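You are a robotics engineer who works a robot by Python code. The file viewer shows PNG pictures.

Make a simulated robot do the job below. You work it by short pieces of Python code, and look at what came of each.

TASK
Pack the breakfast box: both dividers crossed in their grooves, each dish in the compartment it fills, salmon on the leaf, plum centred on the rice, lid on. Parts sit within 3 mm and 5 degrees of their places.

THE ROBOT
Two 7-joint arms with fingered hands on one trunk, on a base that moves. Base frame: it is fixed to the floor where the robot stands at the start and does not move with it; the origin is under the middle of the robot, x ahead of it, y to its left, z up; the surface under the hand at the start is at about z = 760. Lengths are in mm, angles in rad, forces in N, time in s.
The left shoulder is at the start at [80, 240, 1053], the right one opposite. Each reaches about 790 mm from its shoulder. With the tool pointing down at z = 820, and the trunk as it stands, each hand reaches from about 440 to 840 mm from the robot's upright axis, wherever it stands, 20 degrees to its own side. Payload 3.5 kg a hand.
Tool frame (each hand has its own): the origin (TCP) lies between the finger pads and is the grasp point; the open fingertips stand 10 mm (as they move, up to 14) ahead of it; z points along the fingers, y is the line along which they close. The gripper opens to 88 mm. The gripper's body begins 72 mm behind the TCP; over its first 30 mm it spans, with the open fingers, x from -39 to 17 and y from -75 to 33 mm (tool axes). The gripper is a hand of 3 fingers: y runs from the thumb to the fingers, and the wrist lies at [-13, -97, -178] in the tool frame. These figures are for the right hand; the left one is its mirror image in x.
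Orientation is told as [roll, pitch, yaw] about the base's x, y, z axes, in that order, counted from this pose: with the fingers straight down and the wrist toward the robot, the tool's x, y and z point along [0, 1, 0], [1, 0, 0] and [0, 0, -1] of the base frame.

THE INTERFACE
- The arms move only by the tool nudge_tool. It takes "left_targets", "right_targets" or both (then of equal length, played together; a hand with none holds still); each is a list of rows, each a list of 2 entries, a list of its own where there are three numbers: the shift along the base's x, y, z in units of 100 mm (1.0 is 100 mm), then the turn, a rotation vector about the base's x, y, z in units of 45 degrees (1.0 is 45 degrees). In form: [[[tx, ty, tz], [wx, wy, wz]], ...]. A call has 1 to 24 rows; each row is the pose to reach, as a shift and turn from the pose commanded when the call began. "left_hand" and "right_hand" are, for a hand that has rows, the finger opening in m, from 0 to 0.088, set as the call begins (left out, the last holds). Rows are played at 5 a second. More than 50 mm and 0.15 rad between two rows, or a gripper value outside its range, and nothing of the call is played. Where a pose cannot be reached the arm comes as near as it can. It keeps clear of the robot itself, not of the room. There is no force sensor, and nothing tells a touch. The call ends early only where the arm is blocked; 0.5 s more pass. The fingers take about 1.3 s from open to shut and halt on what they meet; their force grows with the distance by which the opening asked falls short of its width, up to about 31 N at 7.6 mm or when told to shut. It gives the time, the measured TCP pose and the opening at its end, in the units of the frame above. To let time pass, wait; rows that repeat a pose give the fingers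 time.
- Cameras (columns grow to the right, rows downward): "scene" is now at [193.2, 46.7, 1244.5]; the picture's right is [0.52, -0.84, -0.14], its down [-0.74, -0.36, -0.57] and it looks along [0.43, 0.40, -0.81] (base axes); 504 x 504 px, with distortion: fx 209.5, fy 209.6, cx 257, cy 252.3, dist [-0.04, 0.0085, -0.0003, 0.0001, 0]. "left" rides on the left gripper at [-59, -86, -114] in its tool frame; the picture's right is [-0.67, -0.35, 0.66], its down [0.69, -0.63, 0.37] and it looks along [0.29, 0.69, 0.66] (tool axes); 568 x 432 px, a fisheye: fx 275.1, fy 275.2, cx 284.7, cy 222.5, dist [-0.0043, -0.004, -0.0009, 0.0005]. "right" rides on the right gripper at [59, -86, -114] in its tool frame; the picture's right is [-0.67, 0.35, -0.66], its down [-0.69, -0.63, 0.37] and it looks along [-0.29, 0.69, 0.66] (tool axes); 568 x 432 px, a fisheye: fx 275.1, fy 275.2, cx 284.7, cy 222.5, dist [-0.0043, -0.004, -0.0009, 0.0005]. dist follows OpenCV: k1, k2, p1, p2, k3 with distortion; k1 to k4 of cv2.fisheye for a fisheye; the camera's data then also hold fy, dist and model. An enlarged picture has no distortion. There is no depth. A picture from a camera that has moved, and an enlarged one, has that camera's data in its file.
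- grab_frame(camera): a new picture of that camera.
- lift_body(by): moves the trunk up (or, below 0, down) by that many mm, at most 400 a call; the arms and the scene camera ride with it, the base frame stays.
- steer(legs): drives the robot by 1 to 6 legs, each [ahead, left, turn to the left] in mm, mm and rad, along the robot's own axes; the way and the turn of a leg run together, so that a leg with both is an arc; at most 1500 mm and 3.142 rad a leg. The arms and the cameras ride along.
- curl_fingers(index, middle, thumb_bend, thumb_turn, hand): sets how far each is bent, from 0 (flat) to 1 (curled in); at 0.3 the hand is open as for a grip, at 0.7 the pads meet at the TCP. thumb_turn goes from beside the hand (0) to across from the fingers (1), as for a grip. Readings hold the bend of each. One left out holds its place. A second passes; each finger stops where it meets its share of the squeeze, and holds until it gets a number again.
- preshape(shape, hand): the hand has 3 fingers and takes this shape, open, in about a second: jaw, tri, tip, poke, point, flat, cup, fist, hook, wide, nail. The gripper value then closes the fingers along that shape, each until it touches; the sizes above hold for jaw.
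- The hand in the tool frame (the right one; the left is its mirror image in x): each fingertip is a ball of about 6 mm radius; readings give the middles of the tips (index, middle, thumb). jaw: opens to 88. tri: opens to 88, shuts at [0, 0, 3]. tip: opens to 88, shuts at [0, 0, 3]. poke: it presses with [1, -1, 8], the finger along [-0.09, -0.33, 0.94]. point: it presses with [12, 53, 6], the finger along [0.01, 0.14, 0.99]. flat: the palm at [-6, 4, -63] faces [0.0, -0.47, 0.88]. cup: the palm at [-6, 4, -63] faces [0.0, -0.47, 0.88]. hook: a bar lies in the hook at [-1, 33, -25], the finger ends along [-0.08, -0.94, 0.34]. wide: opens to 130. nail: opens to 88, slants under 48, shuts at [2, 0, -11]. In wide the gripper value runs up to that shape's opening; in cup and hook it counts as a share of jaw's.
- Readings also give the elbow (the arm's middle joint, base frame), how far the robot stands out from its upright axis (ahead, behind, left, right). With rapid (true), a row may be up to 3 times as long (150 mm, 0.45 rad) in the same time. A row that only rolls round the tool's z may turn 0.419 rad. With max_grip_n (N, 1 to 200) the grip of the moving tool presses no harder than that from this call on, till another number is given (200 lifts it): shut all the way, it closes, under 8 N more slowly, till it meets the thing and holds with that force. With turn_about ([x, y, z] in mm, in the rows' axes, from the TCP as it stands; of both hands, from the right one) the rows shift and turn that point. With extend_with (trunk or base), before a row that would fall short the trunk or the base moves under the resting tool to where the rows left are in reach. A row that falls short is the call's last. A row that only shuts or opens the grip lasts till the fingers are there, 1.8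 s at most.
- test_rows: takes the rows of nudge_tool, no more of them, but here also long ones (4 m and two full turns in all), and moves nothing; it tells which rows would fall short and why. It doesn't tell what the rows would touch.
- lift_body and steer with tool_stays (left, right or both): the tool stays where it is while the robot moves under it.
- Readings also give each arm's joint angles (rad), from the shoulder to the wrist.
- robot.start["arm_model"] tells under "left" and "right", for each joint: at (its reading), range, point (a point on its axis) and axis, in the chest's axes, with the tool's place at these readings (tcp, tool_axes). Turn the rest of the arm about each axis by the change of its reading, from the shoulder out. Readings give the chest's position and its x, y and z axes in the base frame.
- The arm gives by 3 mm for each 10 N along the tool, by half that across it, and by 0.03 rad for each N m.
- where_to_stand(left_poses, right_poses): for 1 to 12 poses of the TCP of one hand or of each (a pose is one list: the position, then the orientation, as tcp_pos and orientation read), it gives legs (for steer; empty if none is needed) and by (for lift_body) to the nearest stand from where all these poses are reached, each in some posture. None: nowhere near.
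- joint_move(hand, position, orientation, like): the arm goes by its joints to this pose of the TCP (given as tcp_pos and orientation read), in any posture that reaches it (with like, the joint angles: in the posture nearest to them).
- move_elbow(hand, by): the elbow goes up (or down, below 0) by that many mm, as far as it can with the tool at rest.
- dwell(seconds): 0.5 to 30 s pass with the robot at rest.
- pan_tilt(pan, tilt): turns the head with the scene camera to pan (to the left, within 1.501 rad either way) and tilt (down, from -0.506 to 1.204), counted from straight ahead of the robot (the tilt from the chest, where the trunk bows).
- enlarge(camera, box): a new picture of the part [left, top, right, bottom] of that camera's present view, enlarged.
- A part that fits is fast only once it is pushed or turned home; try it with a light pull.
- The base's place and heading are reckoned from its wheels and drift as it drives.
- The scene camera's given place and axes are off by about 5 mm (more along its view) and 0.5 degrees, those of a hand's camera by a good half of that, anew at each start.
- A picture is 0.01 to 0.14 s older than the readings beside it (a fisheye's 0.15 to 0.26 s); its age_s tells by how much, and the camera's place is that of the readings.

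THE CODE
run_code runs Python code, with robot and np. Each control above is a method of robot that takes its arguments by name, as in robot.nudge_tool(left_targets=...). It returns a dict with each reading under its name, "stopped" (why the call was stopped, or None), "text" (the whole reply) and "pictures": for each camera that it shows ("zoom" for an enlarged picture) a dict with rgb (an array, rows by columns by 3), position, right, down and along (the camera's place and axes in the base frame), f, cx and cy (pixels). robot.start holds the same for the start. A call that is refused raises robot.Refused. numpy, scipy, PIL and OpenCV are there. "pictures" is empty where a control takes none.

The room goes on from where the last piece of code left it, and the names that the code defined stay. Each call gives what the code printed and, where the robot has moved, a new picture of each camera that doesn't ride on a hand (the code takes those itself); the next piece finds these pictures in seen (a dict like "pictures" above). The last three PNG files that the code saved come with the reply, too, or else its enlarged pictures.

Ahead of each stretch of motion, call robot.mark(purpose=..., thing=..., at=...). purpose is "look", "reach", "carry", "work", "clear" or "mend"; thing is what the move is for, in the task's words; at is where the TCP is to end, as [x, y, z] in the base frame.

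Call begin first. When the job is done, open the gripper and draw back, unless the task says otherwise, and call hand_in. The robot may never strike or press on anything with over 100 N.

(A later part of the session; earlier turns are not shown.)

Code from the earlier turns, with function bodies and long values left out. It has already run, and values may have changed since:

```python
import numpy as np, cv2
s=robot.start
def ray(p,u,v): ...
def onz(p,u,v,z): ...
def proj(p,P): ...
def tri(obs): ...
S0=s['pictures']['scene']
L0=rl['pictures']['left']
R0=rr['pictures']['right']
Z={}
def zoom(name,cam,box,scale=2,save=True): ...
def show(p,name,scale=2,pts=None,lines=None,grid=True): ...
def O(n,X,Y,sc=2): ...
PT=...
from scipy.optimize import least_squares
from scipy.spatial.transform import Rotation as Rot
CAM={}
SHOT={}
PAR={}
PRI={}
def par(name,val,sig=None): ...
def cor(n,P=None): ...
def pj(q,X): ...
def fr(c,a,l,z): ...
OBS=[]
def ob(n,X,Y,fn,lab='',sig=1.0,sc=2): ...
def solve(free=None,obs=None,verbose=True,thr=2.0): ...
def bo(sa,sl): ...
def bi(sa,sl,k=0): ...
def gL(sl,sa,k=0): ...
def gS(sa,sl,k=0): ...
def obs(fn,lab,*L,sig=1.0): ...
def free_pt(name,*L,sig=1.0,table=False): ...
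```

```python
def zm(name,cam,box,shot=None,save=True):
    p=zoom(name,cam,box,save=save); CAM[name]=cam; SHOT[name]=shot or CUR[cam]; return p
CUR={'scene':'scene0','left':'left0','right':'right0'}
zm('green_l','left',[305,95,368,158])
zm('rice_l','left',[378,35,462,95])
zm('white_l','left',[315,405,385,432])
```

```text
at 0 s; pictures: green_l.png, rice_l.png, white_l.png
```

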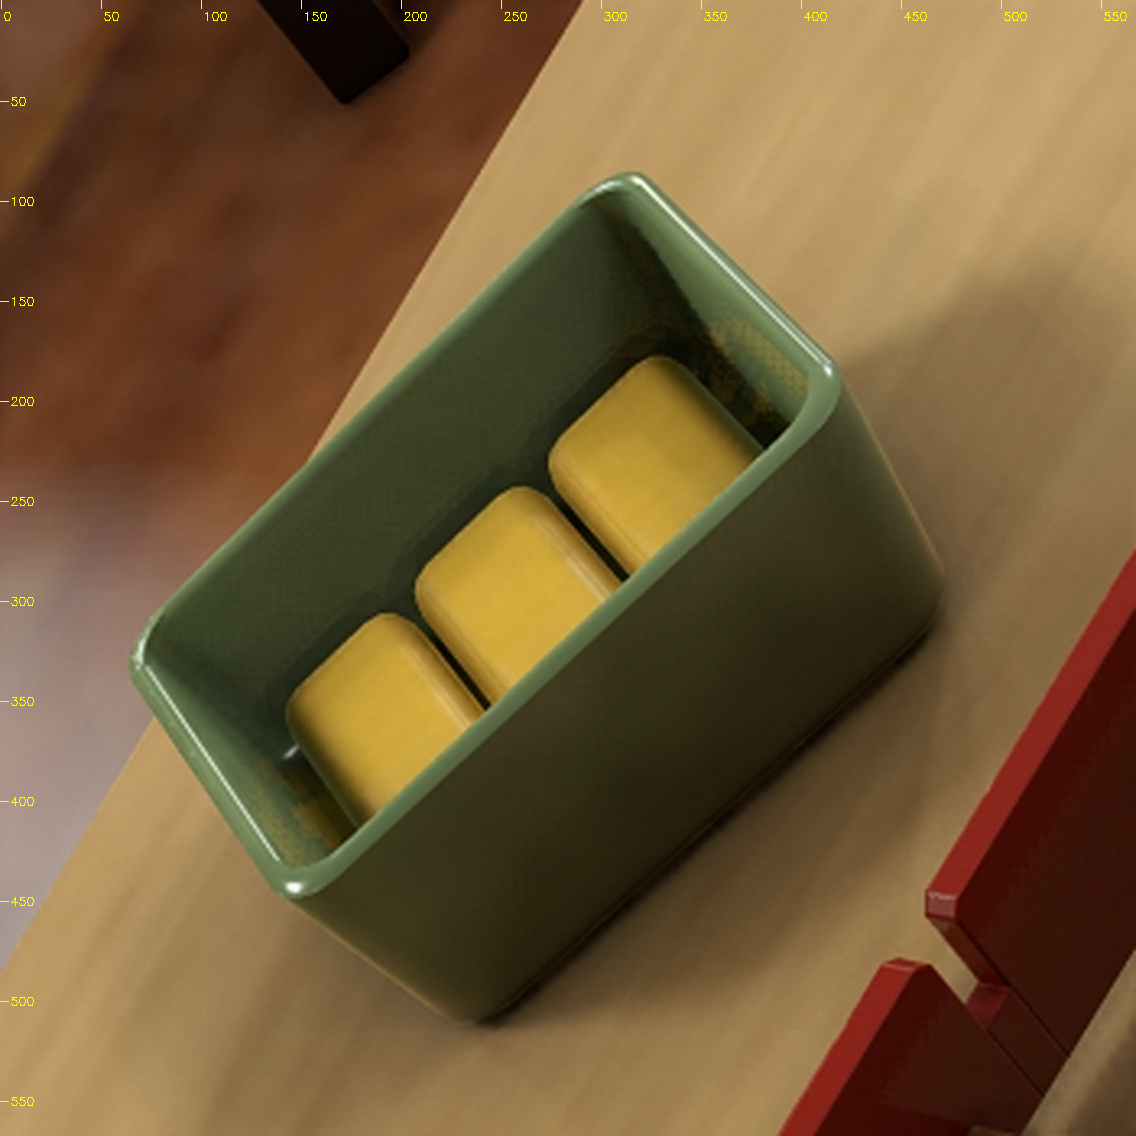

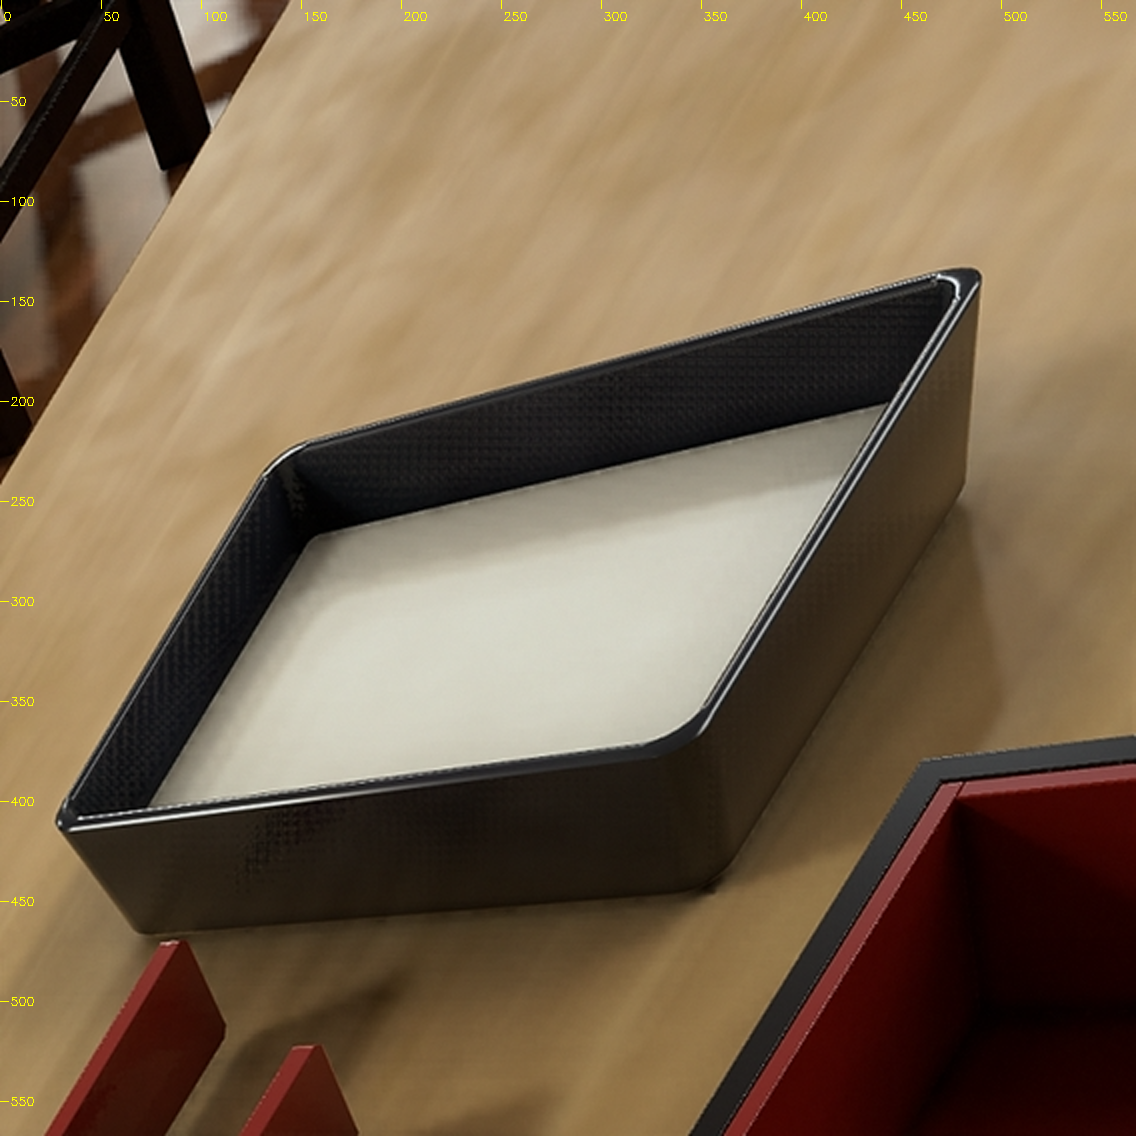

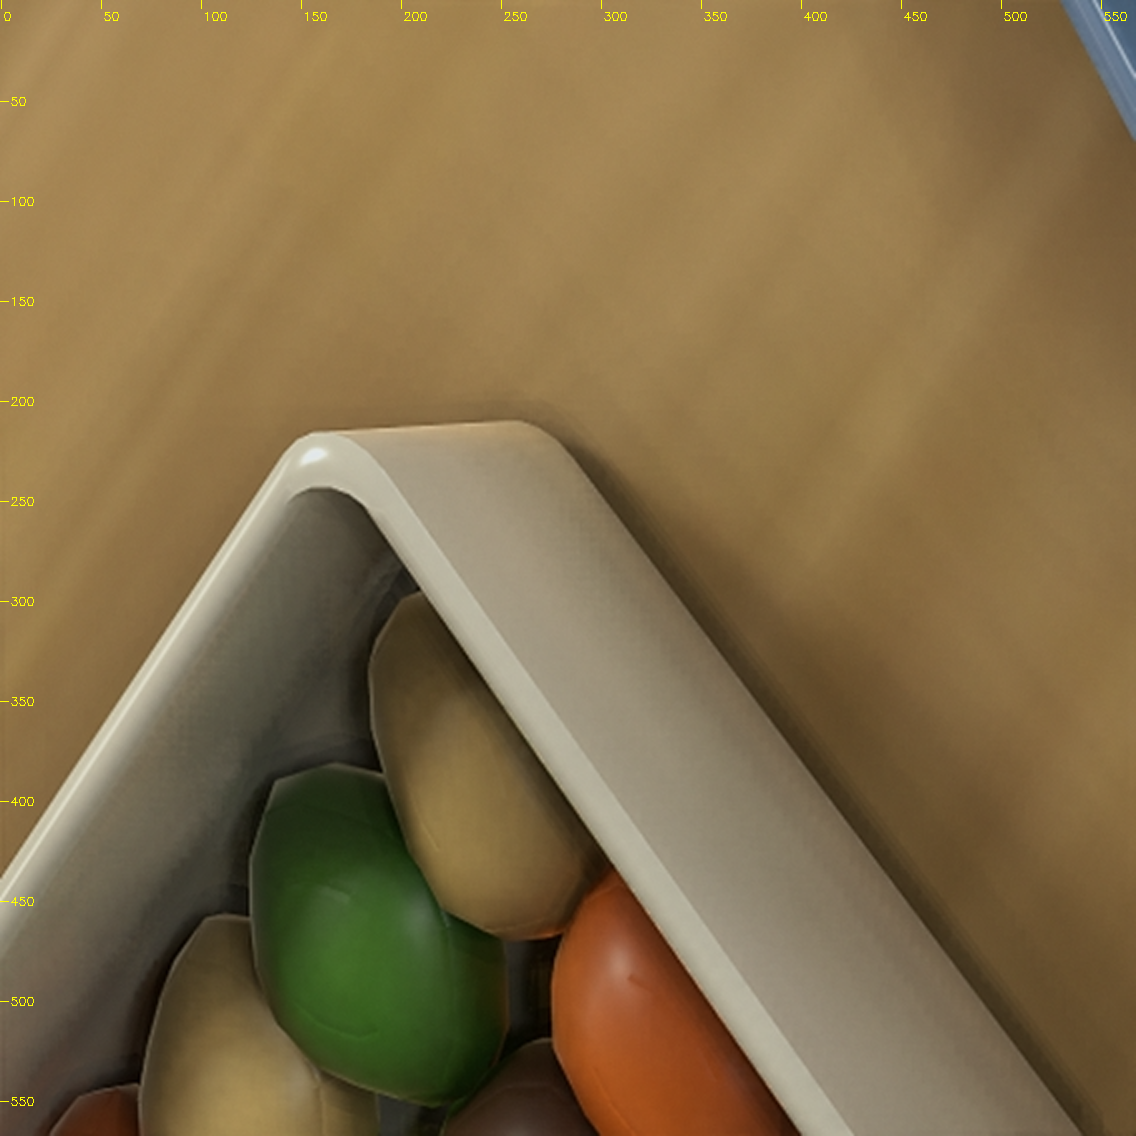

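```python
# dish: pose (x,y,yaw), dims (half a, half l, height, taper)
def edge(nm,side,lev=1,inset=0.,key=None):
    # side: 'B'(+a) 'F'(-a) 'L'(+l) 'R'(-l)
    def fn(P):
        c=P[key or nm]; d=P[nm+'_d']; t=inset+(0 if lev==1 else d[3]); ha,hl=d[0]-t,d[1]-t
        z=P['zt'][0]+(d[2] if lev==1 else 0.5)
        e={'B':((ha,hl),(ha,-hl)),'F':((-ha,hl),(-ha,-hl)),'L':((ha,hl),(-ha,hl)),'R':((ha,-hl),(-ha,-hl))}[side]
        return (fr(c,*e[0],z),fr(c,*e[1],z))
    return fn
def eo(nm,pic,side,lev,*pts,inset=0.,sig=1.2):
    for x,y in pts: ob(pic,x,y,edge(nm,side,lev,inset),nm+side+str(lev),sig)
par('rice',[720,55,.35]); par('rice_d',[72,54,45,3])
eo('rice','rice_s','B',1,(260,230),(620,235)); eo('rice','rice_s','L',1,(204,260),(226,600)); eo('rice','rice_s','R',1,(672,270),(754,630))
eo('rice','rice_s','F',1,(270,640),(720,662)); eo('rice','rice_s','F',0,(240,741),(640,762))
eo('rice','rice_l','R',1,(320,437),(930,273)); eo('rice','rice_l','B',1,(70,792),(255,483)); eo('rice','rice_l','L',1,(90,830),(630,757)); eo('rice','rice_l','F',1,(725,715),(970,305))
eo('rice','rice_l','L',0,(170,933),(670,891)); eo('rice','rice_l','F',0,(745,850),(955,505))
eo('rice','bR_r','L',1,(730,835),(880,776)); eo('rice','bR_r','B',1,(912,779),(1088,930)); eo('rice','bR_r','F',0,(742,948),(950,1079))
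par('blue',[305,400,0.0]); par('blue_d',[36,72,45,3])
eo('blue','blue_s','L',1,(175,400),(345,231)); eo('blue','blue_s','B',1,(400,227),(790,465)); eo('blue','blue_s','R',1,(798,508),(612,722)); eo('blue','blue_s','F',1,(170,457),(550,727))
eo('blue','blue_s','R',0,(825,612),(670,775),sig=2)
eo('blue','blue_l','B',1,(130,199),(350,74)); eo('blue','blue_l','R',1,(395,76),(535,222)); eo('blue','blue_l','F',1,(520,261),(225,380)); eo('blue','blue_l','L',1,(112,230),(185,372))
par('white',[245,590,.35]); par('white_d',[54,45,45,3])
eo('white','white_s','B',1,(430,277),(710,309)); eo('white','white_s','L',1,(375,300),(197,545)); eo('white','white_s','F',1,(215,577),(510,621)); eo('white','white_s','R',1,(725,340),(560,600))
eo('white','white_s','R',0,(785,442),(655,665))
eo('white','white_l','B',1,(280,461),(0,878)); eo('white','white_l','R',1,(390,482),(850,1130)); eo('white','white_l','R',0,(575,461),(1078,1130))
eo('white','blue_l','F',1,(160,628),(48,785))
par('green',[775,285,.0]); par('green_d',[36,45,45,3])
eo('green','div_s','B',1,(515,27),(725,86)); eo('green','div_s','L',1,(480,35),(388,125)); eo('green','div_s','F',1,(398,148),(610,219)); eo('green','div_s','R',1,(735,108),(640,210)); eo('green','div_s','F',0,(412,244),(600,308))
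eo('green','green_l','B',1,(170,597),(580,194)); eo('green','green_l','R',1,(655,182),(830,354)); eo('green','green_l','L',1,(135,690),(270,884)); eo('green','green_l','F',1,(335,882),(815,432)); eo('green','green_l','F',0,(510,1008),(925,630))
eo('green','bR_r','B',1,(640,415),(765,572)); eo('green','bR_r','L',1,(450,323),(615,399)); eo('green','bR_r','R',0,(640,630),(750,658))
par('lid',[510,590,.3]); par('lid_d',[106,136,10,0],None); PRI['lid_d']=(np.array([106,136,10,0.]),np.array([50,50,20,.01]))
def lidc(sa,sl): return lambda P:fr(P['lid'],sa*P['lid_d'][0],sl*P['lid_d'][1],P['zt'][0]+P['lid_d'][2])
obs(lidc(1,1),'lidBL',('lid_s',358,221)); obs(lidc(1,-1),'lidBR',('lid_s',947,290),('box_l',322,860)); obs(lidc(-1,-1),'lidFR',('lid_s',704,714),('blue_s',759,132),('blue_l',106,47)); obs(lidc(-1,1),'lidFL',('lid_s',50,590),('white_s',671,101))
obs(lidc(-1,1),'lidFL',('L0',558,814),sig=1.5); obs(lidc(1,1),'lidBL',('L0',469,654),sig=1.5)
SD=solve()
c=cor('lid_s')
for z in (780,785,790):
    print(z,[onz(c,(x+.5)/2-.5,(y+.5)/2-.5,z) for x,y in ((415,373),(573,395),(556,418),(399,396))])
print([onz(c,(x+.5)/2-.5,(y+.5)/2-.5,760+PAR['lid_d'][2]) for x,y in ((590,436),(573,458),(417,434))])
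```

```text
cost 37.66448881414584 n 303
m_scene [1.4853, 1.4739, 3.5051, 0.01, -0.0062, 0.0034] +- [1.8004, 1.533, 2.6396, 0.0016, 0.002, 0.0024]
m_left [-0.4326, 0.6525, -4.0758, 0.0015, 0.0002, -0.0014] +- [1.7336, 1.743, 2.8084, 0.0021, 0.0019, 0.0021]
m_right [0.0344, -0.4739, 3.3355, -0.0064, 0.0015, -0.0021] +- [1.8263, 1.7334, 2.8931, 0.0027, 0.0032, 0.0027]
box [437.5478, 182.3527, 0.3397] +- [2.4219, 1.7094, 0.0029]
bo [106.563, 136.4246] +- [0.6201, 0.7851]
bi [97.6441, 127.9203] +- [0.57, 0.7378]
bz [817.6542, 766.9072] +- [3.0231, 3.2933]
gr [18.0121, -27.8416, 6.2797] +- [0.1682, 0.2527, 0.1714]
zt [760.7413] +- [3.3299]
rice [726.5069, 57.106, 0.3439] +- [3.6667, 1.8923, 0.004]
rice_d [75.2039, 54.9057, 42.4821, 6.1481] +- [0.5321, 0.3905, 0.795, 0.6963]
blue [316.091, 405.5283, -0.0684] +- [2.3498, 2.4396, 0.0044]
blue_d [37.1073, 75.1613, 41.9474, 5.1233] +- [0.3294, 0.5649, 1.1426, 1.2402]
white [259.9031, 606.9107, 0.3229] +- [2.604, 3.4531, 0.0042]
white_d [47.3079, 55.4426, 41.6725, 4.8856] +- [0.3442, 0.5714, 1.2001, 0.7551]
green [782.0616, 289.968, -0.1229] +- [4.0632, 2.2961, 0.0048]
green_d [37.3849, 47.1985, 42.3585, 5.9512] +- [0.3491, 0.3301, 0.9135, 1.1753]
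lid [510.4123, 584.0602, 0.2143] +- [3.2986, 4.0029, 0.0036]
lid_d [105.5073, 135.4909, 10.3583, 0.0] +- [0.877, 1.0848, 2.1894, 0.01]
  res bL_s oFL [0.61 2.21]
  res blue_s blueR0 [-3.04]
  res blue_s blueR0 [2.88]
780 [array([516.61, 632.94, 780.  ]), array([531.76, 564.99, 780.  ]), array([519.54, 562.77, 780.  ]), array([504.34, 629.68, 780.  ])]
785 [array([513.12, 626.58, 785.  ]), array([528.09, 559.36, 785.  ]), array([516.01, 557.16, 785.  ]), array([500.98, 623.34, 785.  ])]
790 [array([509.62, 620.21, 790.  ]), array([524.43, 553.73, 790.  ]), array([512.49, 551.55, 790.  ]), array([497.61, 617.01, 790.  ])]
[array([524.05, 554.5 , 770.36]), array([512.37, 552.81, 770.36]), array([497.76, 619.57, 770.36])]
at 0 s; pictures: none, as the robot has not moved
```

```python
R00=np.array([[0,1,0],[1,0,0],[0,0,-1.]]).T
def Rof(o): return Rot.from_euler('xyz',o).as_matrix()@R00
def Ryaw(deg,pitch=0,roll=0): return Rof(np.radians([roll,pitch,deg]))
def oof(R): return Rot.from_matrix(R@R00.T).as_euler('xyz')
ST=dict(s)
CMD={h:(np.array(s[h+'_tcp_pos'],float),Rof(s[h+'_orientation'])) for h in ('left','right')}
def rows_for(h,poses):
    p0,Rc=CMD[h]
    return [[((np.array(p)-p0)/100).tolist(),(Rot.from_matrix(R@Rc.T).as_rotvec()/(np.pi/4)).tolist()] for p,R in poses]
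def test(h,poses):
    r=robot.test_rows(**{h+'_targets':rows_for(h,poses)}); return r
def B(a,l,z): return fr(PAR['box'],a,l,z)
r=test('left',[([677,266,880],Ryaw(20)),([677,266,790],Ryaw(20)),([677,266,880],Ryaw(20)),([600,240,880],Ryaw(-40)),([520,220,880],Ryaw(-100)),(B(18,0,880),Ryaw(-160.5)),(B(18,0,790),Ryaw(-160.5))])
print(r['text']); print(r.keys())
r=test('right',[([677,266,880],Ryaw(20)),([677,266,790],Ryaw(20)),([677,266,880],Ryaw(20)),([600,240,880],Ryaw(80)),([520,220,880],Ryaw(140)),(B(18,0,880),Ryaw(199.5)),(B(18,0,790),Ryaw(199.5))])
print(r['text'])
zm('hand_s','scene',[100,105,200,205])
zm('hand_l','left',[190,160,400,370])
```

```text
left hand would fall short: row 6 (row 6: joint 5 at its end (1 is at the shoulder); short by 18.0 mm and 0.279 rad; another posture of the arm reaches the last pose; with extend_with the robot looks for a place from which the rows are in reach)
left fingertips at the last pose, as now bent (base frame): [[405.0, 177.0, 789.0], [409.0, 164.0, 788.0], [500.0, 205.0, 790.0]]
dict_keys(['stopped', 'text', 'left hand would fall short', 'left fingertips at the last pose, as now bent (base frame)', 'pictures'])
right hand would fall short: row 1, 2, 3, 4, 5, 6, 7 (row 1: the arm would meet the robot's body; short by 87.0 mm and 0.035 rad; no clear posture reaches the last pose from here; it does with the base 71.0 mm ahead and 71.0 to the left; it does with the tool turned by [0.471, -0.227, 0.0] rad about the base axes; with extend_with the robot looks for a place from which the rows are in reach)
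right fingertips at the last pose, as now bent (base frame): [[408.0, 166.0, 789.0], [402.0, 179.0, 788.0], [499.0, 204.0, 790.0]]
at 0 s; pictures: scene, hand_s.png, hand_l.png
```

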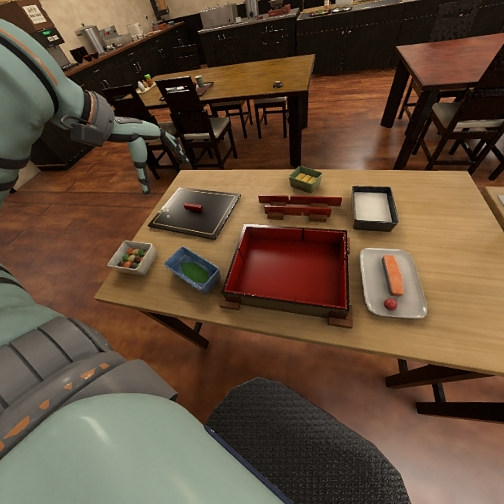

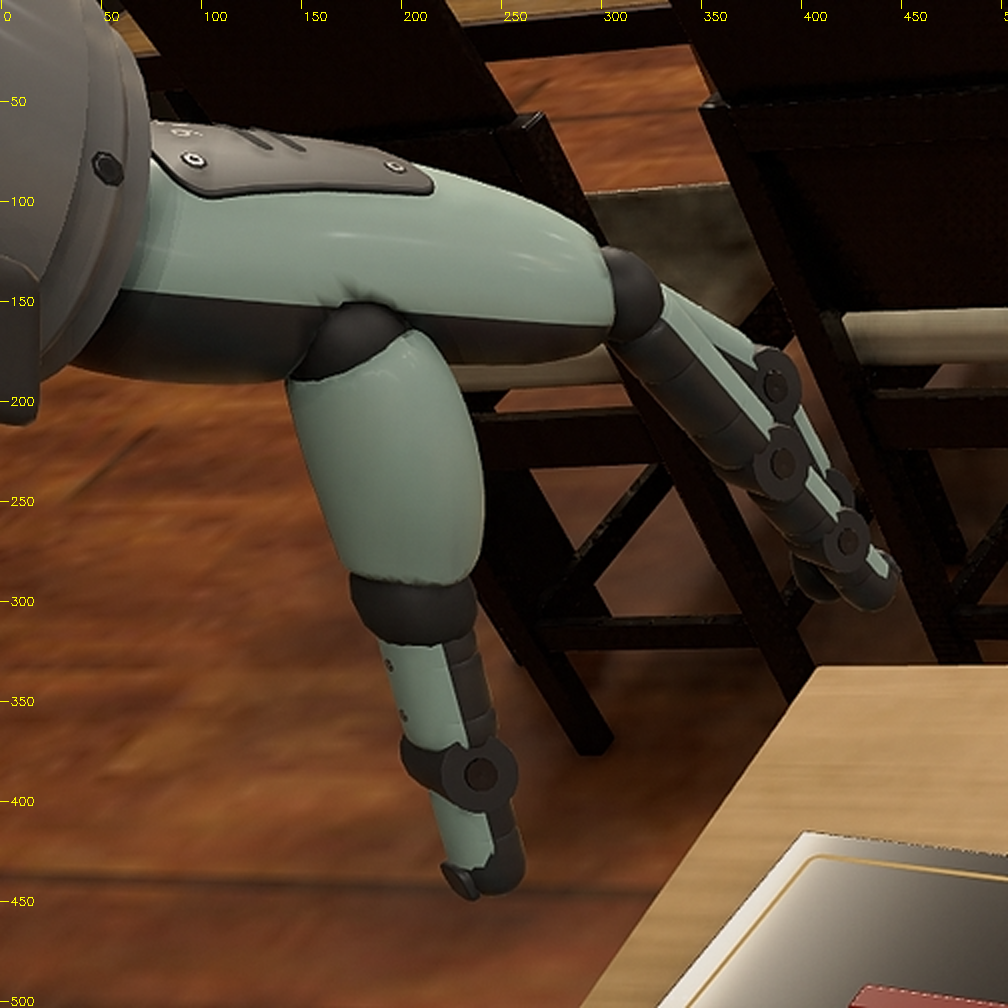

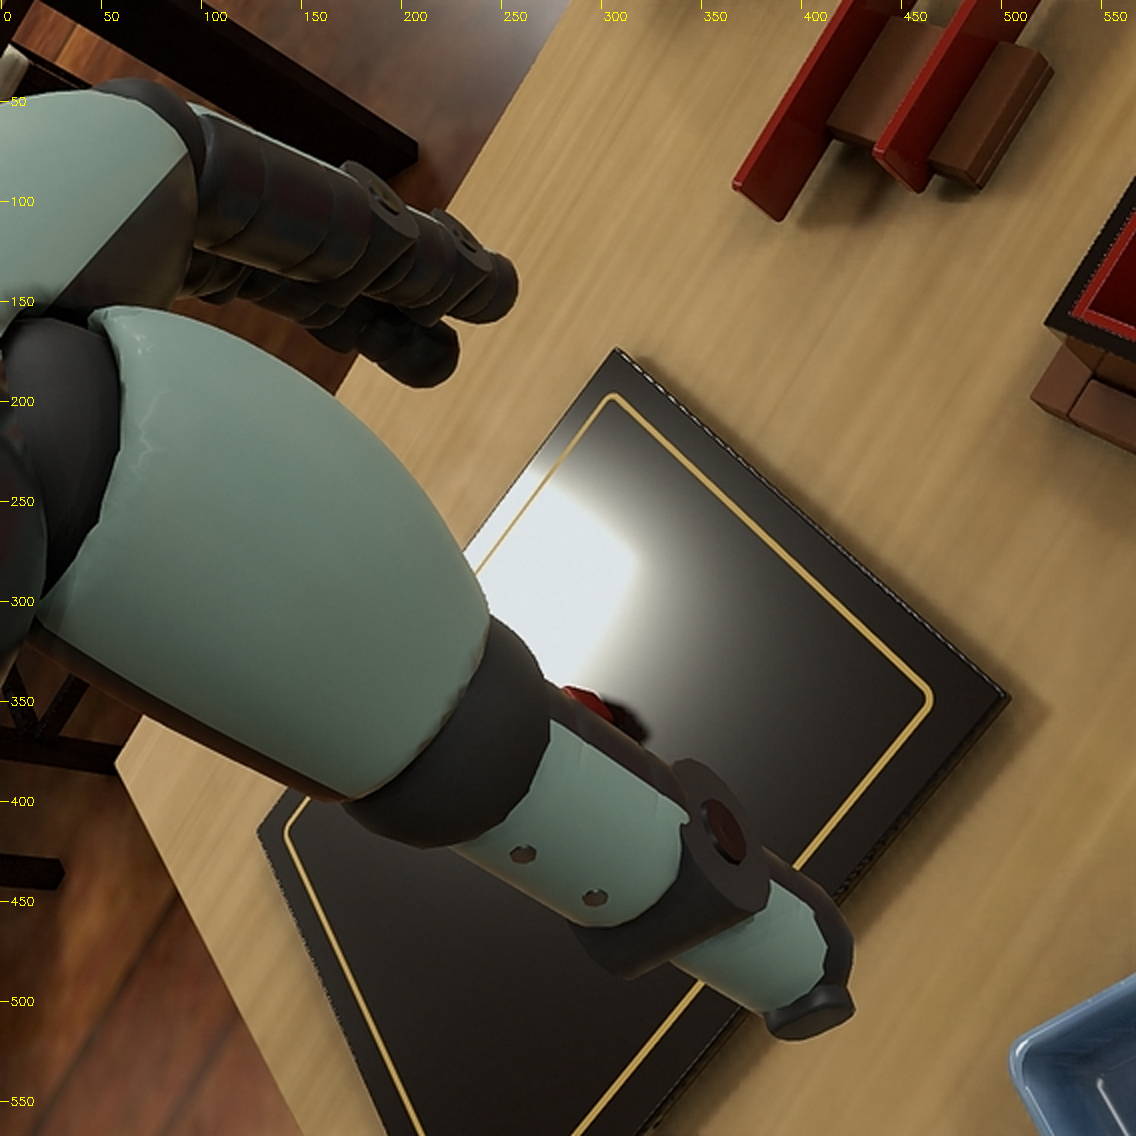

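```python
AM=s['arm_model']
CH={'p':np.array(s['chest position'],float),'R':np.array(s['chest axes'],float).T}
def rodr(a,t):
    K=np.array([[0,-a[2],a[1]],[a[2],0,-a[0]],[-a[1],a[0],0]]); return np.eye(3)+np.sin(t)*K+(1-np.cos(t))*K@K
ARM={h:dict(at=np.array(AM[h]['at']),pt=np.array(AM[h]['point']),ax=np.array([np.array(a)/np.linalg.norm(a) for a in AM[h]['axis']]),tcp=np.array(AM[h]['tcp']),R=np.array(AM[h]['tool_axes']).T,rng=np.array(AM[h]['range'])) for h in AM}
def fk(h,q,ch=None):
    ch=ch or CH; A=ARM[h]; R=ch['R'].copy(); t=ch['p'].copy(); pts=[]; axs=[]
    for i in range(7):
        pts.append(R@A['pt'][i]+t); axs.append(R@A['ax'][i])
        Ri=rodr(A['ax'][i],q[i]-A['at'][i]); t=t+R@(A['pt'][i]-Ri@A['pt'][i]); R=R@Ri
    return R@A['tcp']+t,R@A['R'],np.array(pts),np.array(axs)
def ik(h,p,Rt,q0,ch=None,it=80,center=0.0):
    A=ARM[h]; q=np.array(q0,float); lo,hi=A['rng'].T; mid=(lo+hi)/2; half=(hi-lo)/2
    for k in range(it):
        P,R,pts,axs=fk(h,q,ch)
        e=np.r_[(p-P)/200,Rot.from_matrix(Rt@R.T).as_rotvec()]
        J=np.vstack([np.cross(axs,P-pts).T/200,axs.T])
        Jp=J.T@np.linalg.inv(J@J.T+1e-3*np.eye(6))
        dq=Jp@e
        if center and k<it-8:
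            x=(q-mid)/half; dq+=(np.eye(7)-np.linalg.pinv(J)@J)@(-center*x**5)
        m=np.abs(dq).max()
        if m>.3: dq*=.3/m
        q=np.clip(q+dq,lo,hi)
        if not center and np.linalg.norm(e)<1e-4: break
    P,R,pts,axs=fk(h,q,ch)
    return q,np.linalg.norm(p-P),np.linalg.norm(Rot.from_matrix(Rt@R.T).as_rotvec()),pts
def follow(h,poses,q0=None,ch=None,center=.3,pr=True):
    q=np.array(q0 if q0 is not None else ST[h+'_joint angles']); P,R,_,_=fk(h,q,ch); out=[]
    for p,Rt in poses:
        p=np.array(p,float); rv=Rot.from_matrix(Rt@R.T).as_rotvec(); n=int(max(np.linalg.norm(p-P)/50,np.linalg.norm(rv)/.2))+1
        for i in range(1,n+1):
            q,ep,er,pts=ik(h,P+(p-P)*i/n,Rot.from_rotvec(rv*i/n).as_matrix()@R,q,ch,it=16,center=center)
        q,ep,er,pts=ik(h,p,Rt,q,ch,it=40,center=center)
        P,R=p,Rt; lo,hi=ARM[h]['rng'].T; mg=np.minimum(q-lo,hi-q)
        if pr: print(p.round(),np.degrees(oof(Rt)).round(),'q',q,'err %.1f %.3f'%(ep,er),'marg %.2f j%d'%(mg.min(),mg.argmin()+1),'elb',pts[3].round())
        out.append(q)
    return out
print(fk('left',s['left_joint angles'])[0])
path=[([677,266,880],Ryaw(20)),([677,266,790],Ryaw(20)),([677,266,880],Ryaw(20)),([600,240,880],Ryaw(-40)),([520,220,880],Ryaw(-100)),(B(18,0,860),Ryaw(-160.5)),(B(18,0,790),Ryaw(-160.5))]
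for dz in (0,80,160):
    print(dz); follow('left',path,ch={'p':CH['p']+[0,0,dz],'R':CH['R']})
```

```text
[ 384.21  406.05 1039.  ]
0
[677. 266. 880.] [ 0.  0. 20.] q [-1.11  2.57  1.16  1.31  1.67 -1.03  1.55] err 105.9 0.196 marg 0.00 j2 elb [ 296.  417. 1155.]
[677. 266. 790.] [ 0.  0. 20.] q [-1.15  2.57  1.05  1.31  1.46 -0.83  1.71] err 153.5 0.284 marg 0.00 j1 elb [ 297.  421. 1145.]
[677. 266. 880.] [ 0.  0. 20.] q [-1.11  2.57  1.16  1.31  1.67 -1.03  1.55] err 105.9 0.196 marg 0.00 j2 elb [ 296.  417. 1155.]
[600. 240. 880.] [  0.   0. -40.] q [-1.06  2.54  1.08  1.5   2.4  -0.61 -0.18] err 0.0 0.000 marg 0.02 j2 elb [ 290.  421. 1163.]
[520. 220. 880.] [   0.    0. -100.] q [-1.15  2.55  1.33  1.41  2.86 -1.32 -1.12] err 34.5 0.156 marg 0.00 j1 elb [ 294.  421. 1152.]
[455. 188. 860.] [   0.    0. -160.] q [-1.15  2.57  1.38  1.47  2.86 -1.91 -1.51] err 99.4 0.273 marg 0.00 j1 elb [ 298.  416. 1153.]
[455. 188. 790.] [   0.    0. -160.] q [-1.15  2.57  1.19  1.45  2.86 -1.65 -1.74] err 118.1 0.276 marg 0.00 j1 elb [ 297.  419. 1148.]
80
[677. 266. 880.] [ 0.  0. 20.] q [-1.15  2.57  1.07  1.31  1.48 -0.86  1.68] err 146.4 0.271 marg 0.00 j1 elb [ 297.  421. 1225.]
[677. 266. 790.] [ 0.  0. 20.] q [-1.15  2.57  0.89  1.3   1.23 -0.65  1.97] err 219.7 0.413 marg 0.00 j1 elb [ 296.  424. 1221.]
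[677. 266. 880.] [ 0.  0. 20.] q [-1.15  2.57  1.07  1.31  1.48 -0.86  1.68] err 146.4 0.271 marg 0.00 j1 elb [ 297.  421. 1225.]
[600. 240. 880.] [  0.   0. -40.] q [-1.15  2.57  1.    1.46  2.45 -0.39 -0.37] err 41.8 0.081 marg 0.00 j1 elb [ 297.  422. 1223.]
[520. 220. 880.] [   0.    0. -100.] q [-1.15  2.57  1.19  1.39  2.86 -1.13 -1.34] err 82.6 0.239 marg 0.00 j1 elb [ 297.  419. 1228.]
[455. 188. 860.] [   0.    0. -160.] q [-1.15  2.57  1.17  1.45  2.86 -1.62 -1.78] err 122.9 0.286 marg 0.00 j1 elb [ 297.  419. 1227.]
[455. 188. 790.] [   0.    0. -160.] q [-1.15  2.57  1.03  1.41  2.86 -1.42 -1.97] err 167.3 0.380 marg 0.00 j1 elb [ 297.  421. 1224.]
160
[677. 266. 880.] [ 0.  0. 20.] q [-1.15  2.57  0.9   1.3   1.26 -0.67  1.93] err 210.6 0.396 marg 0.00 j1 elb [ 296.  424. 1301.]
[677. 266. 790.] [ 0.  0. 20.] q [-1.15  2.57  0.76  1.28  0.89 -0.56  2.38] err 299.3 0.562 marg 0.00 j1 elb [ 294.  426. 1299.]
[677. 266. 880.] [ 0.  0. 20.] q [-1.15  2.57  0.9   1.3   1.26 -0.67  1.93] err 210.6 0.396 marg 0.00 j1 elb [ 296.  424. 1301.]
[600. 240. 880.] [  0.   0. -40.] q [-1.15  2.57  0.71  1.4   0.47  0.2   1.43] err 125.7 0.261 marg 0.00 j1 elb [ 294.  427. 1298.]
[520. 220. 880.] [   0.    0. -100.] q [-1.15  2.57  0.79  1.31 -0.22  0.96  0.81] err 124.9 0.281 marg 0.00 j1 elb [ 295.  426. 1299.]
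[455. 188. 860.] [   0.    0. -160.] q [-1.15  2.57  0.91  1.39 -0.87  1.34  0.29] err 162.0 0.425 marg 0.00 j1 elb [ 296.  424. 1301.]
[455. 188. 790.] [   0.    0. -160.] q [-1.15  2.57  0.79  1.35 -0.69  1.17  0.2 ] err 222.9 0.555 marg 0.00 j1 elb [ 295.  426. 1299.]
at 0 s; pictures: none, as the robot has not moved
```

```python
def ikb(h,p,Rt,q0,ch=None,ez=None,it=60):
    A=ARM[h]; q=np.array(q0,float); lo,hi=A['rng'].T
    for k in range(it):
        P,R,pts,axs=fk(h,q,ch)
        e=np.r_[(p-P)/200,Rot.from_matrix(Rt@R.T).as_rotvec()]
        J=np.vstack([np.cross(axs,P-pts).T/200,axs.T])
        if ez is not None:
            je=np.cross(axs,pts[3]-pts)[:,2]/200; je[3:]=0
            J=np.vstack([J,je]); e=np.r_[e,(ez-pts[3][2])/200]
        if np.linalg.norm(e)<1e-3: break
        act=np.ones(7,bool)
        for _ in range(3):
            Ja=J*act; dq=Ja.T@np.linalg.solve(Ja@Ja.T+2e-3*np.eye(len(e)),e)
            bad=((q<=lo+1e-6)&(dq<0))|((q>=hi-1e-6)&(dq>0))
            if not bad.any(): break
            act&=~bad
        m=np.abs(dq).max()
        if m>.4: dq*=.4/m
        q=np.clip(q+dq,lo,hi)
    return q,np.linalg.norm(e),pts
rng=np.random.default_rng(0)
def sols(h,p,Rt,ch=None,n=60):
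    lo,hi=ARM[h]['rng'].T; out=[]
    for i in range(n):
        q0=lo+(hi-lo)*rng.uniform(.1,.9,7)
        q,e,pts=ikb(h,np.array(p,float),Rt,q0,ch)
        if e<2e-3: out.append((q,pts[3],np.minimum(q-lo,hi-q).min()))
    return sorted(out,key=lambda x:x[1][2])
for nm,p,R in (('pick',[677,266,790],Ryaw(20)),('place',B(18,0,830),Ryaw(-160.5))):
    print(nm)
    for q,el,mg in sols('left',p,R): print(q,el.round(),round(mg,2))
```

```text
pick
[0.99 0.13 0.28 1.4  2.36 1.8  2.85] [322. 237. 845.] 0.15
[ 0.98  0.17  0.23  1.4   0.4  -1.81  0.88] [322. 248. 846.] 0.57
[ 0.98  0.17  0.22  1.4   0.4  -1.81  0.89] [322. 249. 846.] 0.57
[ 0.97  0.23  0.15  1.4   0.47 -1.82  0.95] [322. 264. 847.] 0.63
[ 1.02  0.05  0.39  1.4   0.24 -1.77  0.74] [322. 215. 847.] 0.45
[ 1.02  0.03  0.42  1.4   0.21 -1.76  0.71] [323. 210. 848.] 0.43
[ 0.96  0.29  0.07  1.4   0.55 -1.83  1.02] [322. 281. 850.] 0.69
[ 0.96  0.3   0.06  1.4   0.55 -1.83  1.03] [322. 282. 851.] 0.7
[ 1.06 -0.05  0.53  1.4   0.1  -1.72  0.61] [324. 187. 854.] 0.35
[ 0.96  0.35 -0.01  1.4   0.62 -1.83  1.08] [322. 296. 855.] 0.75
[ 1.07 -0.06  0.55  1.4   2.19  1.71  2.69] [324. 185. 855.] 0.31
[ 0.96  0.37 -0.03  1.4   0.64 -1.83  1.1 ] [323. 300. 856.] 0.77
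[ 1.09 -0.09  0.61  1.41  0.04 -1.69  0.54] [325. 174. 859.] 0.31
[ 1.1  -0.1   0.63  1.41  0.02 -1.68  0.52] [326. 171. 860.] 0.3
[ 1.12 -0.13  0.68  1.41 -0.02 -1.65  0.48] [326. 163. 864.] 0.27
[ 1.15 -0.16  0.74  1.41  2.09  1.62  2.6 ] [328. 153. 869.] 0.24
[ 0.98  0.53 -0.24  1.4   2.83  1.79 -3.  ] [326. 339. 877.] 0.0
[ 1.19 -0.2   0.83  1.41 -0.15 -1.58  0.37] [329. 141. 877.] 0.2
[ 1.31 -0.29  1.07  1.42 -0.32 -1.46  0.2 ] [335. 113. 903.] 0.12
[ 1.38 -0.31  1.17  1.42 -0.39 -1.41  0.13] [337. 103. 915.] 0.09
[ 1.39 -0.32  1.19  1.42  1.94  1.4   2.46] [338. 101. 918.] 0.09
[ 1.09  0.77 -0.6   1.41  1.02 -1.65  1.46] [335. 386. 928.] 1.11
[ 1.19  0.88 -0.83  1.41  1.12 -1.54  1.54] [341. 401. 962.] 1.1
[ 1.24  0.92 -0.92  1.41 -2.86  1.5  -2.44] [344. 405. 977.] 0.0
[ 1.24  0.92 -0.92  1.41 -2.86  1.5  -2.44] [344. 405. 977.] 0.0
[ 1.28  0.94 -1.01  1.42 -2.81  1.45 -2.39] [346. 408. 988.] 0.06
[ 1.31  0.96 -1.06  1.42  1.19 -1.43  1.61] [347. 409. 997.] 1.1
[ 1.41  1.   -1.23  1.42 -2.67  1.34 -2.25] [ 352.  409. 1019.] 0.19
[ 1.41  1.   -1.23  1.42  1.23 -1.34  1.64] [ 352.  409. 1020.] 1.09
[ 1.47  1.01 -1.33  1.42  1.25 -1.29  1.66] [ 355.  408. 1033.] 1.09
[ 2.04 -0.2   2.31  1.41 -1.05 -0.74 -0.51] [ 370.   80. 1071.] 0.2
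[ 1.66  1.03 -1.65  1.42  1.31 -1.12  1.72] [ 363.  398. 1074.] 0.91
[ 1.77  1.01 -1.82  1.42  1.34 -1.03  1.75] [ 367.  389. 1094.] 0.75
[ 1.82  1.   -1.91  1.42  1.36 -0.98  1.77] [ 370.  383. 1104.] 0.66
[ 1.84  0.99 -1.94  1.42 -2.29  0.96 -1.88] [ 371.  380. 1108.] 0.57
[ 2.15 -0.07  2.57  1.4   1.64  0.54  2.22] [ 378.  100. 1110.] 0.0
[ 2.15 -0.07  2.57  1.41  1.65  0.54  2.22] [ 378.  100. 1110.] 0.0
[ 2.04  0.89 -2.3   1.41 -2.09  0.73 -1.69] [ 380.  344. 1146.] 0.26
[ 2.15  0.76 -2.56  1.41  1.5  -0.54  1.86] [ 386.  307. 1169.] 0.0
[ 2.15  0.76 -2.56  1.41  1.5  -0.54  1.86] [ 386.  307. 1169.] 0.0
[ 2.15  0.76 -2.56  1.4   1.5  -0.54  1.86] [ 386.  307. 1169.] 0.0
[ 2.15  0.76 -2.57  1.4   1.5  -0.54  1.86] [ 386.  307. 1169.] 0.0
[ 2.15  0.76 -2.57  1.41 -1.92  0.54 -1.55] [ 386.  306. 1169.] 0.0
[ 2.15  0.76 -2.57  1.41 -1.92  0.54 -1.55] [ 386.  306. 1169.] 0.0
place
[ 1.15  0.83 -0.67  1.61 -2.46  2.71  0.23] [339. 395. 948.] 0.15
[ 1.19  0.88 -0.76  1.61 -2.29  2.55  0.34] [341. 401. 963.] 0.31
[ 1.21  0.9  -0.8   1.61 -2.22  2.5   0.38] [342. 404. 970.] 0.37
[ 1.24  0.92 -0.85  1.62  2.86 -2.43 -0.86] [344. 407. 979.] 0.0
[ 1.26  0.94 -0.88  1.62 -2.09  2.39  0.44] [344. 408. 985.] 0.47
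[ 1.37  1.   -1.07  1.62  2.82 -2.19 -1.08] [ 348.  413. 1016.] 0.05
[ 1.38  1.   -1.08  1.62 -1.86  2.18  0.52] [ 349.  413. 1018.] 0.68
[ 1.38  1.01 -1.08  1.62  2.81 -2.18 -1.09] [ 349.  414. 1019.] 0.05
[ 1.38  1.01 -1.09  1.62 -1.85  2.18  0.52] [ 349.  413. 1019.] 0.68
[ 1.46  1.04 -1.21  1.62 -1.74  2.08  0.54] [ 351.  414. 1038.] 0.78
[ 1.48  1.04 -1.23  1.62  2.81 -2.06 -1.21] [ 351.  414. 1041.] 0.05
[ 1.59  1.06 -1.4   1.63 -1.58  1.94  0.55] [ 355.  411. 1067.] 0.89
[ 1.59  1.06 -1.41  1.63  2.83 -1.94 -1.33] [ 355.  411. 1067.] 0.03
[ 2.11 -0.4   2.19  1.62 -0.87 -2.5  -2.63] [ 334.   30. 1071.] 0.0
[ 2.11 -0.4   2.19  1.62 -0.87 -2.5  -2.63] [ 334.   30. 1071.] 0.0
[ 2.11 -0.4   2.19  1.62  0.3   2.5  -1.46] [ 334.   30. 1071.] 0.0
[ 2.11 -0.4   2.19  1.62  0.3   2.5  -1.46] [ 334.   30. 1071.] 0.0
[ 2.11 -0.4   2.19  1.62  0.3   2.5  -1.46] [ 334.   30. 1071.] 0.0
[ 2.11 -0.4   2.19  1.62  0.3   2.5  -1.46] [ 334.   30. 1071.] 0.0
[ 2.11 -0.4   2.19  1.62  0.3   2.5  -1.46] [ 334.   30. 1072.] 0.0
[ 2.11 -0.4   2.19  1.62  0.3   2.5  -1.46] [ 334.   30. 1072.] 0.0
[ 2.12 -0.4   2.2   1.62  0.3   2.48 -1.44] [ 335.   30. 1073.] 0.0
[ 2.14 -0.39  2.23  1.62  0.32  2.45 -1.41] [ 335.   31. 1078.] 0.02
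[ 1.66  1.07 -1.5   1.63 -1.5   1.88  0.55] [ 356.  408. 1080.] 0.89
[ 1.66  1.07 -1.5   1.63 -1.5   1.88  0.55] [ 356.  408. 1081.] 0.89
[ 2.15 -0.38  2.25  1.62  0.33  2.42 -1.38] [ 336.   32. 1082.] 0.02
[ 1.67  1.07 -1.51  1.63  2.84 -1.87 -1.4 ] [ 356.  408. 1082.] 0.02
[ 1.68  1.07 -1.53  1.63 -1.48  1.86  0.55] [ 357.  407. 1084.] 0.89
[ 1.73  1.07 -1.61  1.63  2.86 -1.82 -1.46] [ 358.  404. 1096.] 0.0
[ 1.73  1.07 -1.61  1.63  2.86 -1.82 -1.46] [ 358.  404. 1096.] 0.0
[ 1.73  1.07 -1.61  1.63  2.86 -1.81 -1.46] [ 358.  404. 1096.] 0.0
[ 2.23 -0.31  2.39  1.61  0.36  2.26 -1.24] [ 340.   39. 1106.] 0.09
[ 2.29 -0.25  2.51  1.61  0.37  2.13 -1.12] [ 344.   49. 1127.] 0.05
[ 1.89  1.05 -1.85  1.62 -1.24  1.69  0.51] [ 361.  390. 1127.] 0.72
[ 1.97  1.03 -1.97  1.62 -1.15  1.63  0.48] [ 363.  380. 1143.] 0.6
at 0 s; pictures: none, as the robot has not moved
```

```python
def T(h,poses,lab=''):
    r=test(h,poses); print(lab,h,r['text'].split('\n')[0][:520])
up=lambda p,d=70:np.array(p,float)+[0,0,d]
def TP(h,p,y,lab): T(h,[(up(p),Ryaw(y)),(p,Ryaw(y))],lab)
TP('left',[782,290,795],-7,'green centre'); TP('left',[747,294,795],-7,'green near wall')
TP('left',[726,57,795],19.7,'rice y20'); TP('left',[726,57,795],-70.3,'rice y-70'); TP('right',[726,57,795],19.7,'rice y20'); TP('right',[726,57,795],109.7,'rice y110')
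TP('left',B(-41,51,800),19.5,'FL y20');TP('left',B(-41,51,800),-70.5,'FL y-70');TP('right',B(-41,51,800),109.5,'FL y110')
TP('left',B(0,-28,790),109.5,'short y110');TP('right',B(0,-28,790),109.5,'short y110'); TP('right',[630,250,790],19.7,'short pick')
TP('left',[260,607,795],18.5,'white y18');TP('left',[260,607,795],108.5,'white y108');TP('left',[260,607,795],-71.5,'white y-71')
TP('left',[316,405,795],-4,'blue -4');TP('left',[316,405,795],-94,'blue -94')
def W(**k):
    kk={h+'_poses':[list(map(float,p))+[0,0,float(np.radians(y))] for p,y in v] for h,v in k.items()}
    print(robot.where_to_stand(**kk)['text'])
W(left=[([782,290,795],-7)])
W(left=[([782,290,795],-7),(B(59,-79,800),19.5)])
W(right=[([726,57,795],19.7),(B(-41,51,800),109.5),([630,250,790],19.7),(B(0,-28,790),109.5)])
```

```text
green centre left every row is in reach
green near wall left every row is in reach
rice y20 left every row is in reach
rice y-70 left left hand would fall short: row 1, 2 (row 1: the arm is stretched; short by 10.0 mm and 0.017 rad; the last pose is in reach with the trunk moved by -100.0 mm; with extend_with the robot looks for a place from which the rows are in reach)
rice y20 right every row is in reach
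rice y110 right right hand would fall short: row 1, 2 (row 1: joint 7 at its end (1 is at the shoulder); short by 365.0 mm and 1.361 rad; no clear posture reaches the last pose from here; it does with the base 200.0 mm ahead and 0.0 to the left; with extend_with the robot looks for a place from which the rows are in reach)
FL y20 left left hand would fall short: row 1, 2 (row 1: joint 4 at its end (1 is at the shoulder); short by 131.0 mm and 0.175 rad; the last pose is in reach with the trunk moved by 50.0 mm; with extend_with the robot looks for a place from which the rows are in reach)
FL y-70 left every row is in reach
FL y110 right right hand would fall short: row 1, 2 (row 1: joint 7 at its end (1 is at the shoulder); short by 134.0 mm and 0.436 rad; another posture of the arm reaches the last pose; with extend_with the robot looks for a place from which the rows are in reach)
short y110 left left hand would fall short: row 1, 2 (row 1: joint 3, 7 at its end (1 is at the shoulder); short by 112.0 mm and 0.698 rad; another posture of the arm reaches the last pose; with extend_with the robot looks for a place from which the rows are in reach)
short y110 right right hand would fall short: row 1, 2 (row 1: joint 7 at its end (1 is at the shoulder); short by 194.0 mm and 0.716 rad; another posture of the arm reaches the last pose; with extend_with the robot looks for a place from which the rows are in reach)
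short pick right right hand would fall short: row 1, 2 (row 1: the arm would meet the robot's body; short by 42.0 mm and 0.017 rad; no clear posture reaches the last pose from here; it does with the base 71.0 mm ahead and 71.0 to the left; with extend_with the robot looks for a place from which the rows are in reach)
white y18 left every row is in reach
white y108 left every row is in reach
white y-71 left every row is in reach
blue -4 left every row is in reach
blue -94 left every row is in reach
legs: [[150.0, 0.0, 0.0]]
by: 0.0
legs: [[150.0, 0.0, 0.0]]
by: 0.0
legs: [[150.0, 75.0, 0.0]]
by: 0.0
at 0 s; pictures: scene
```

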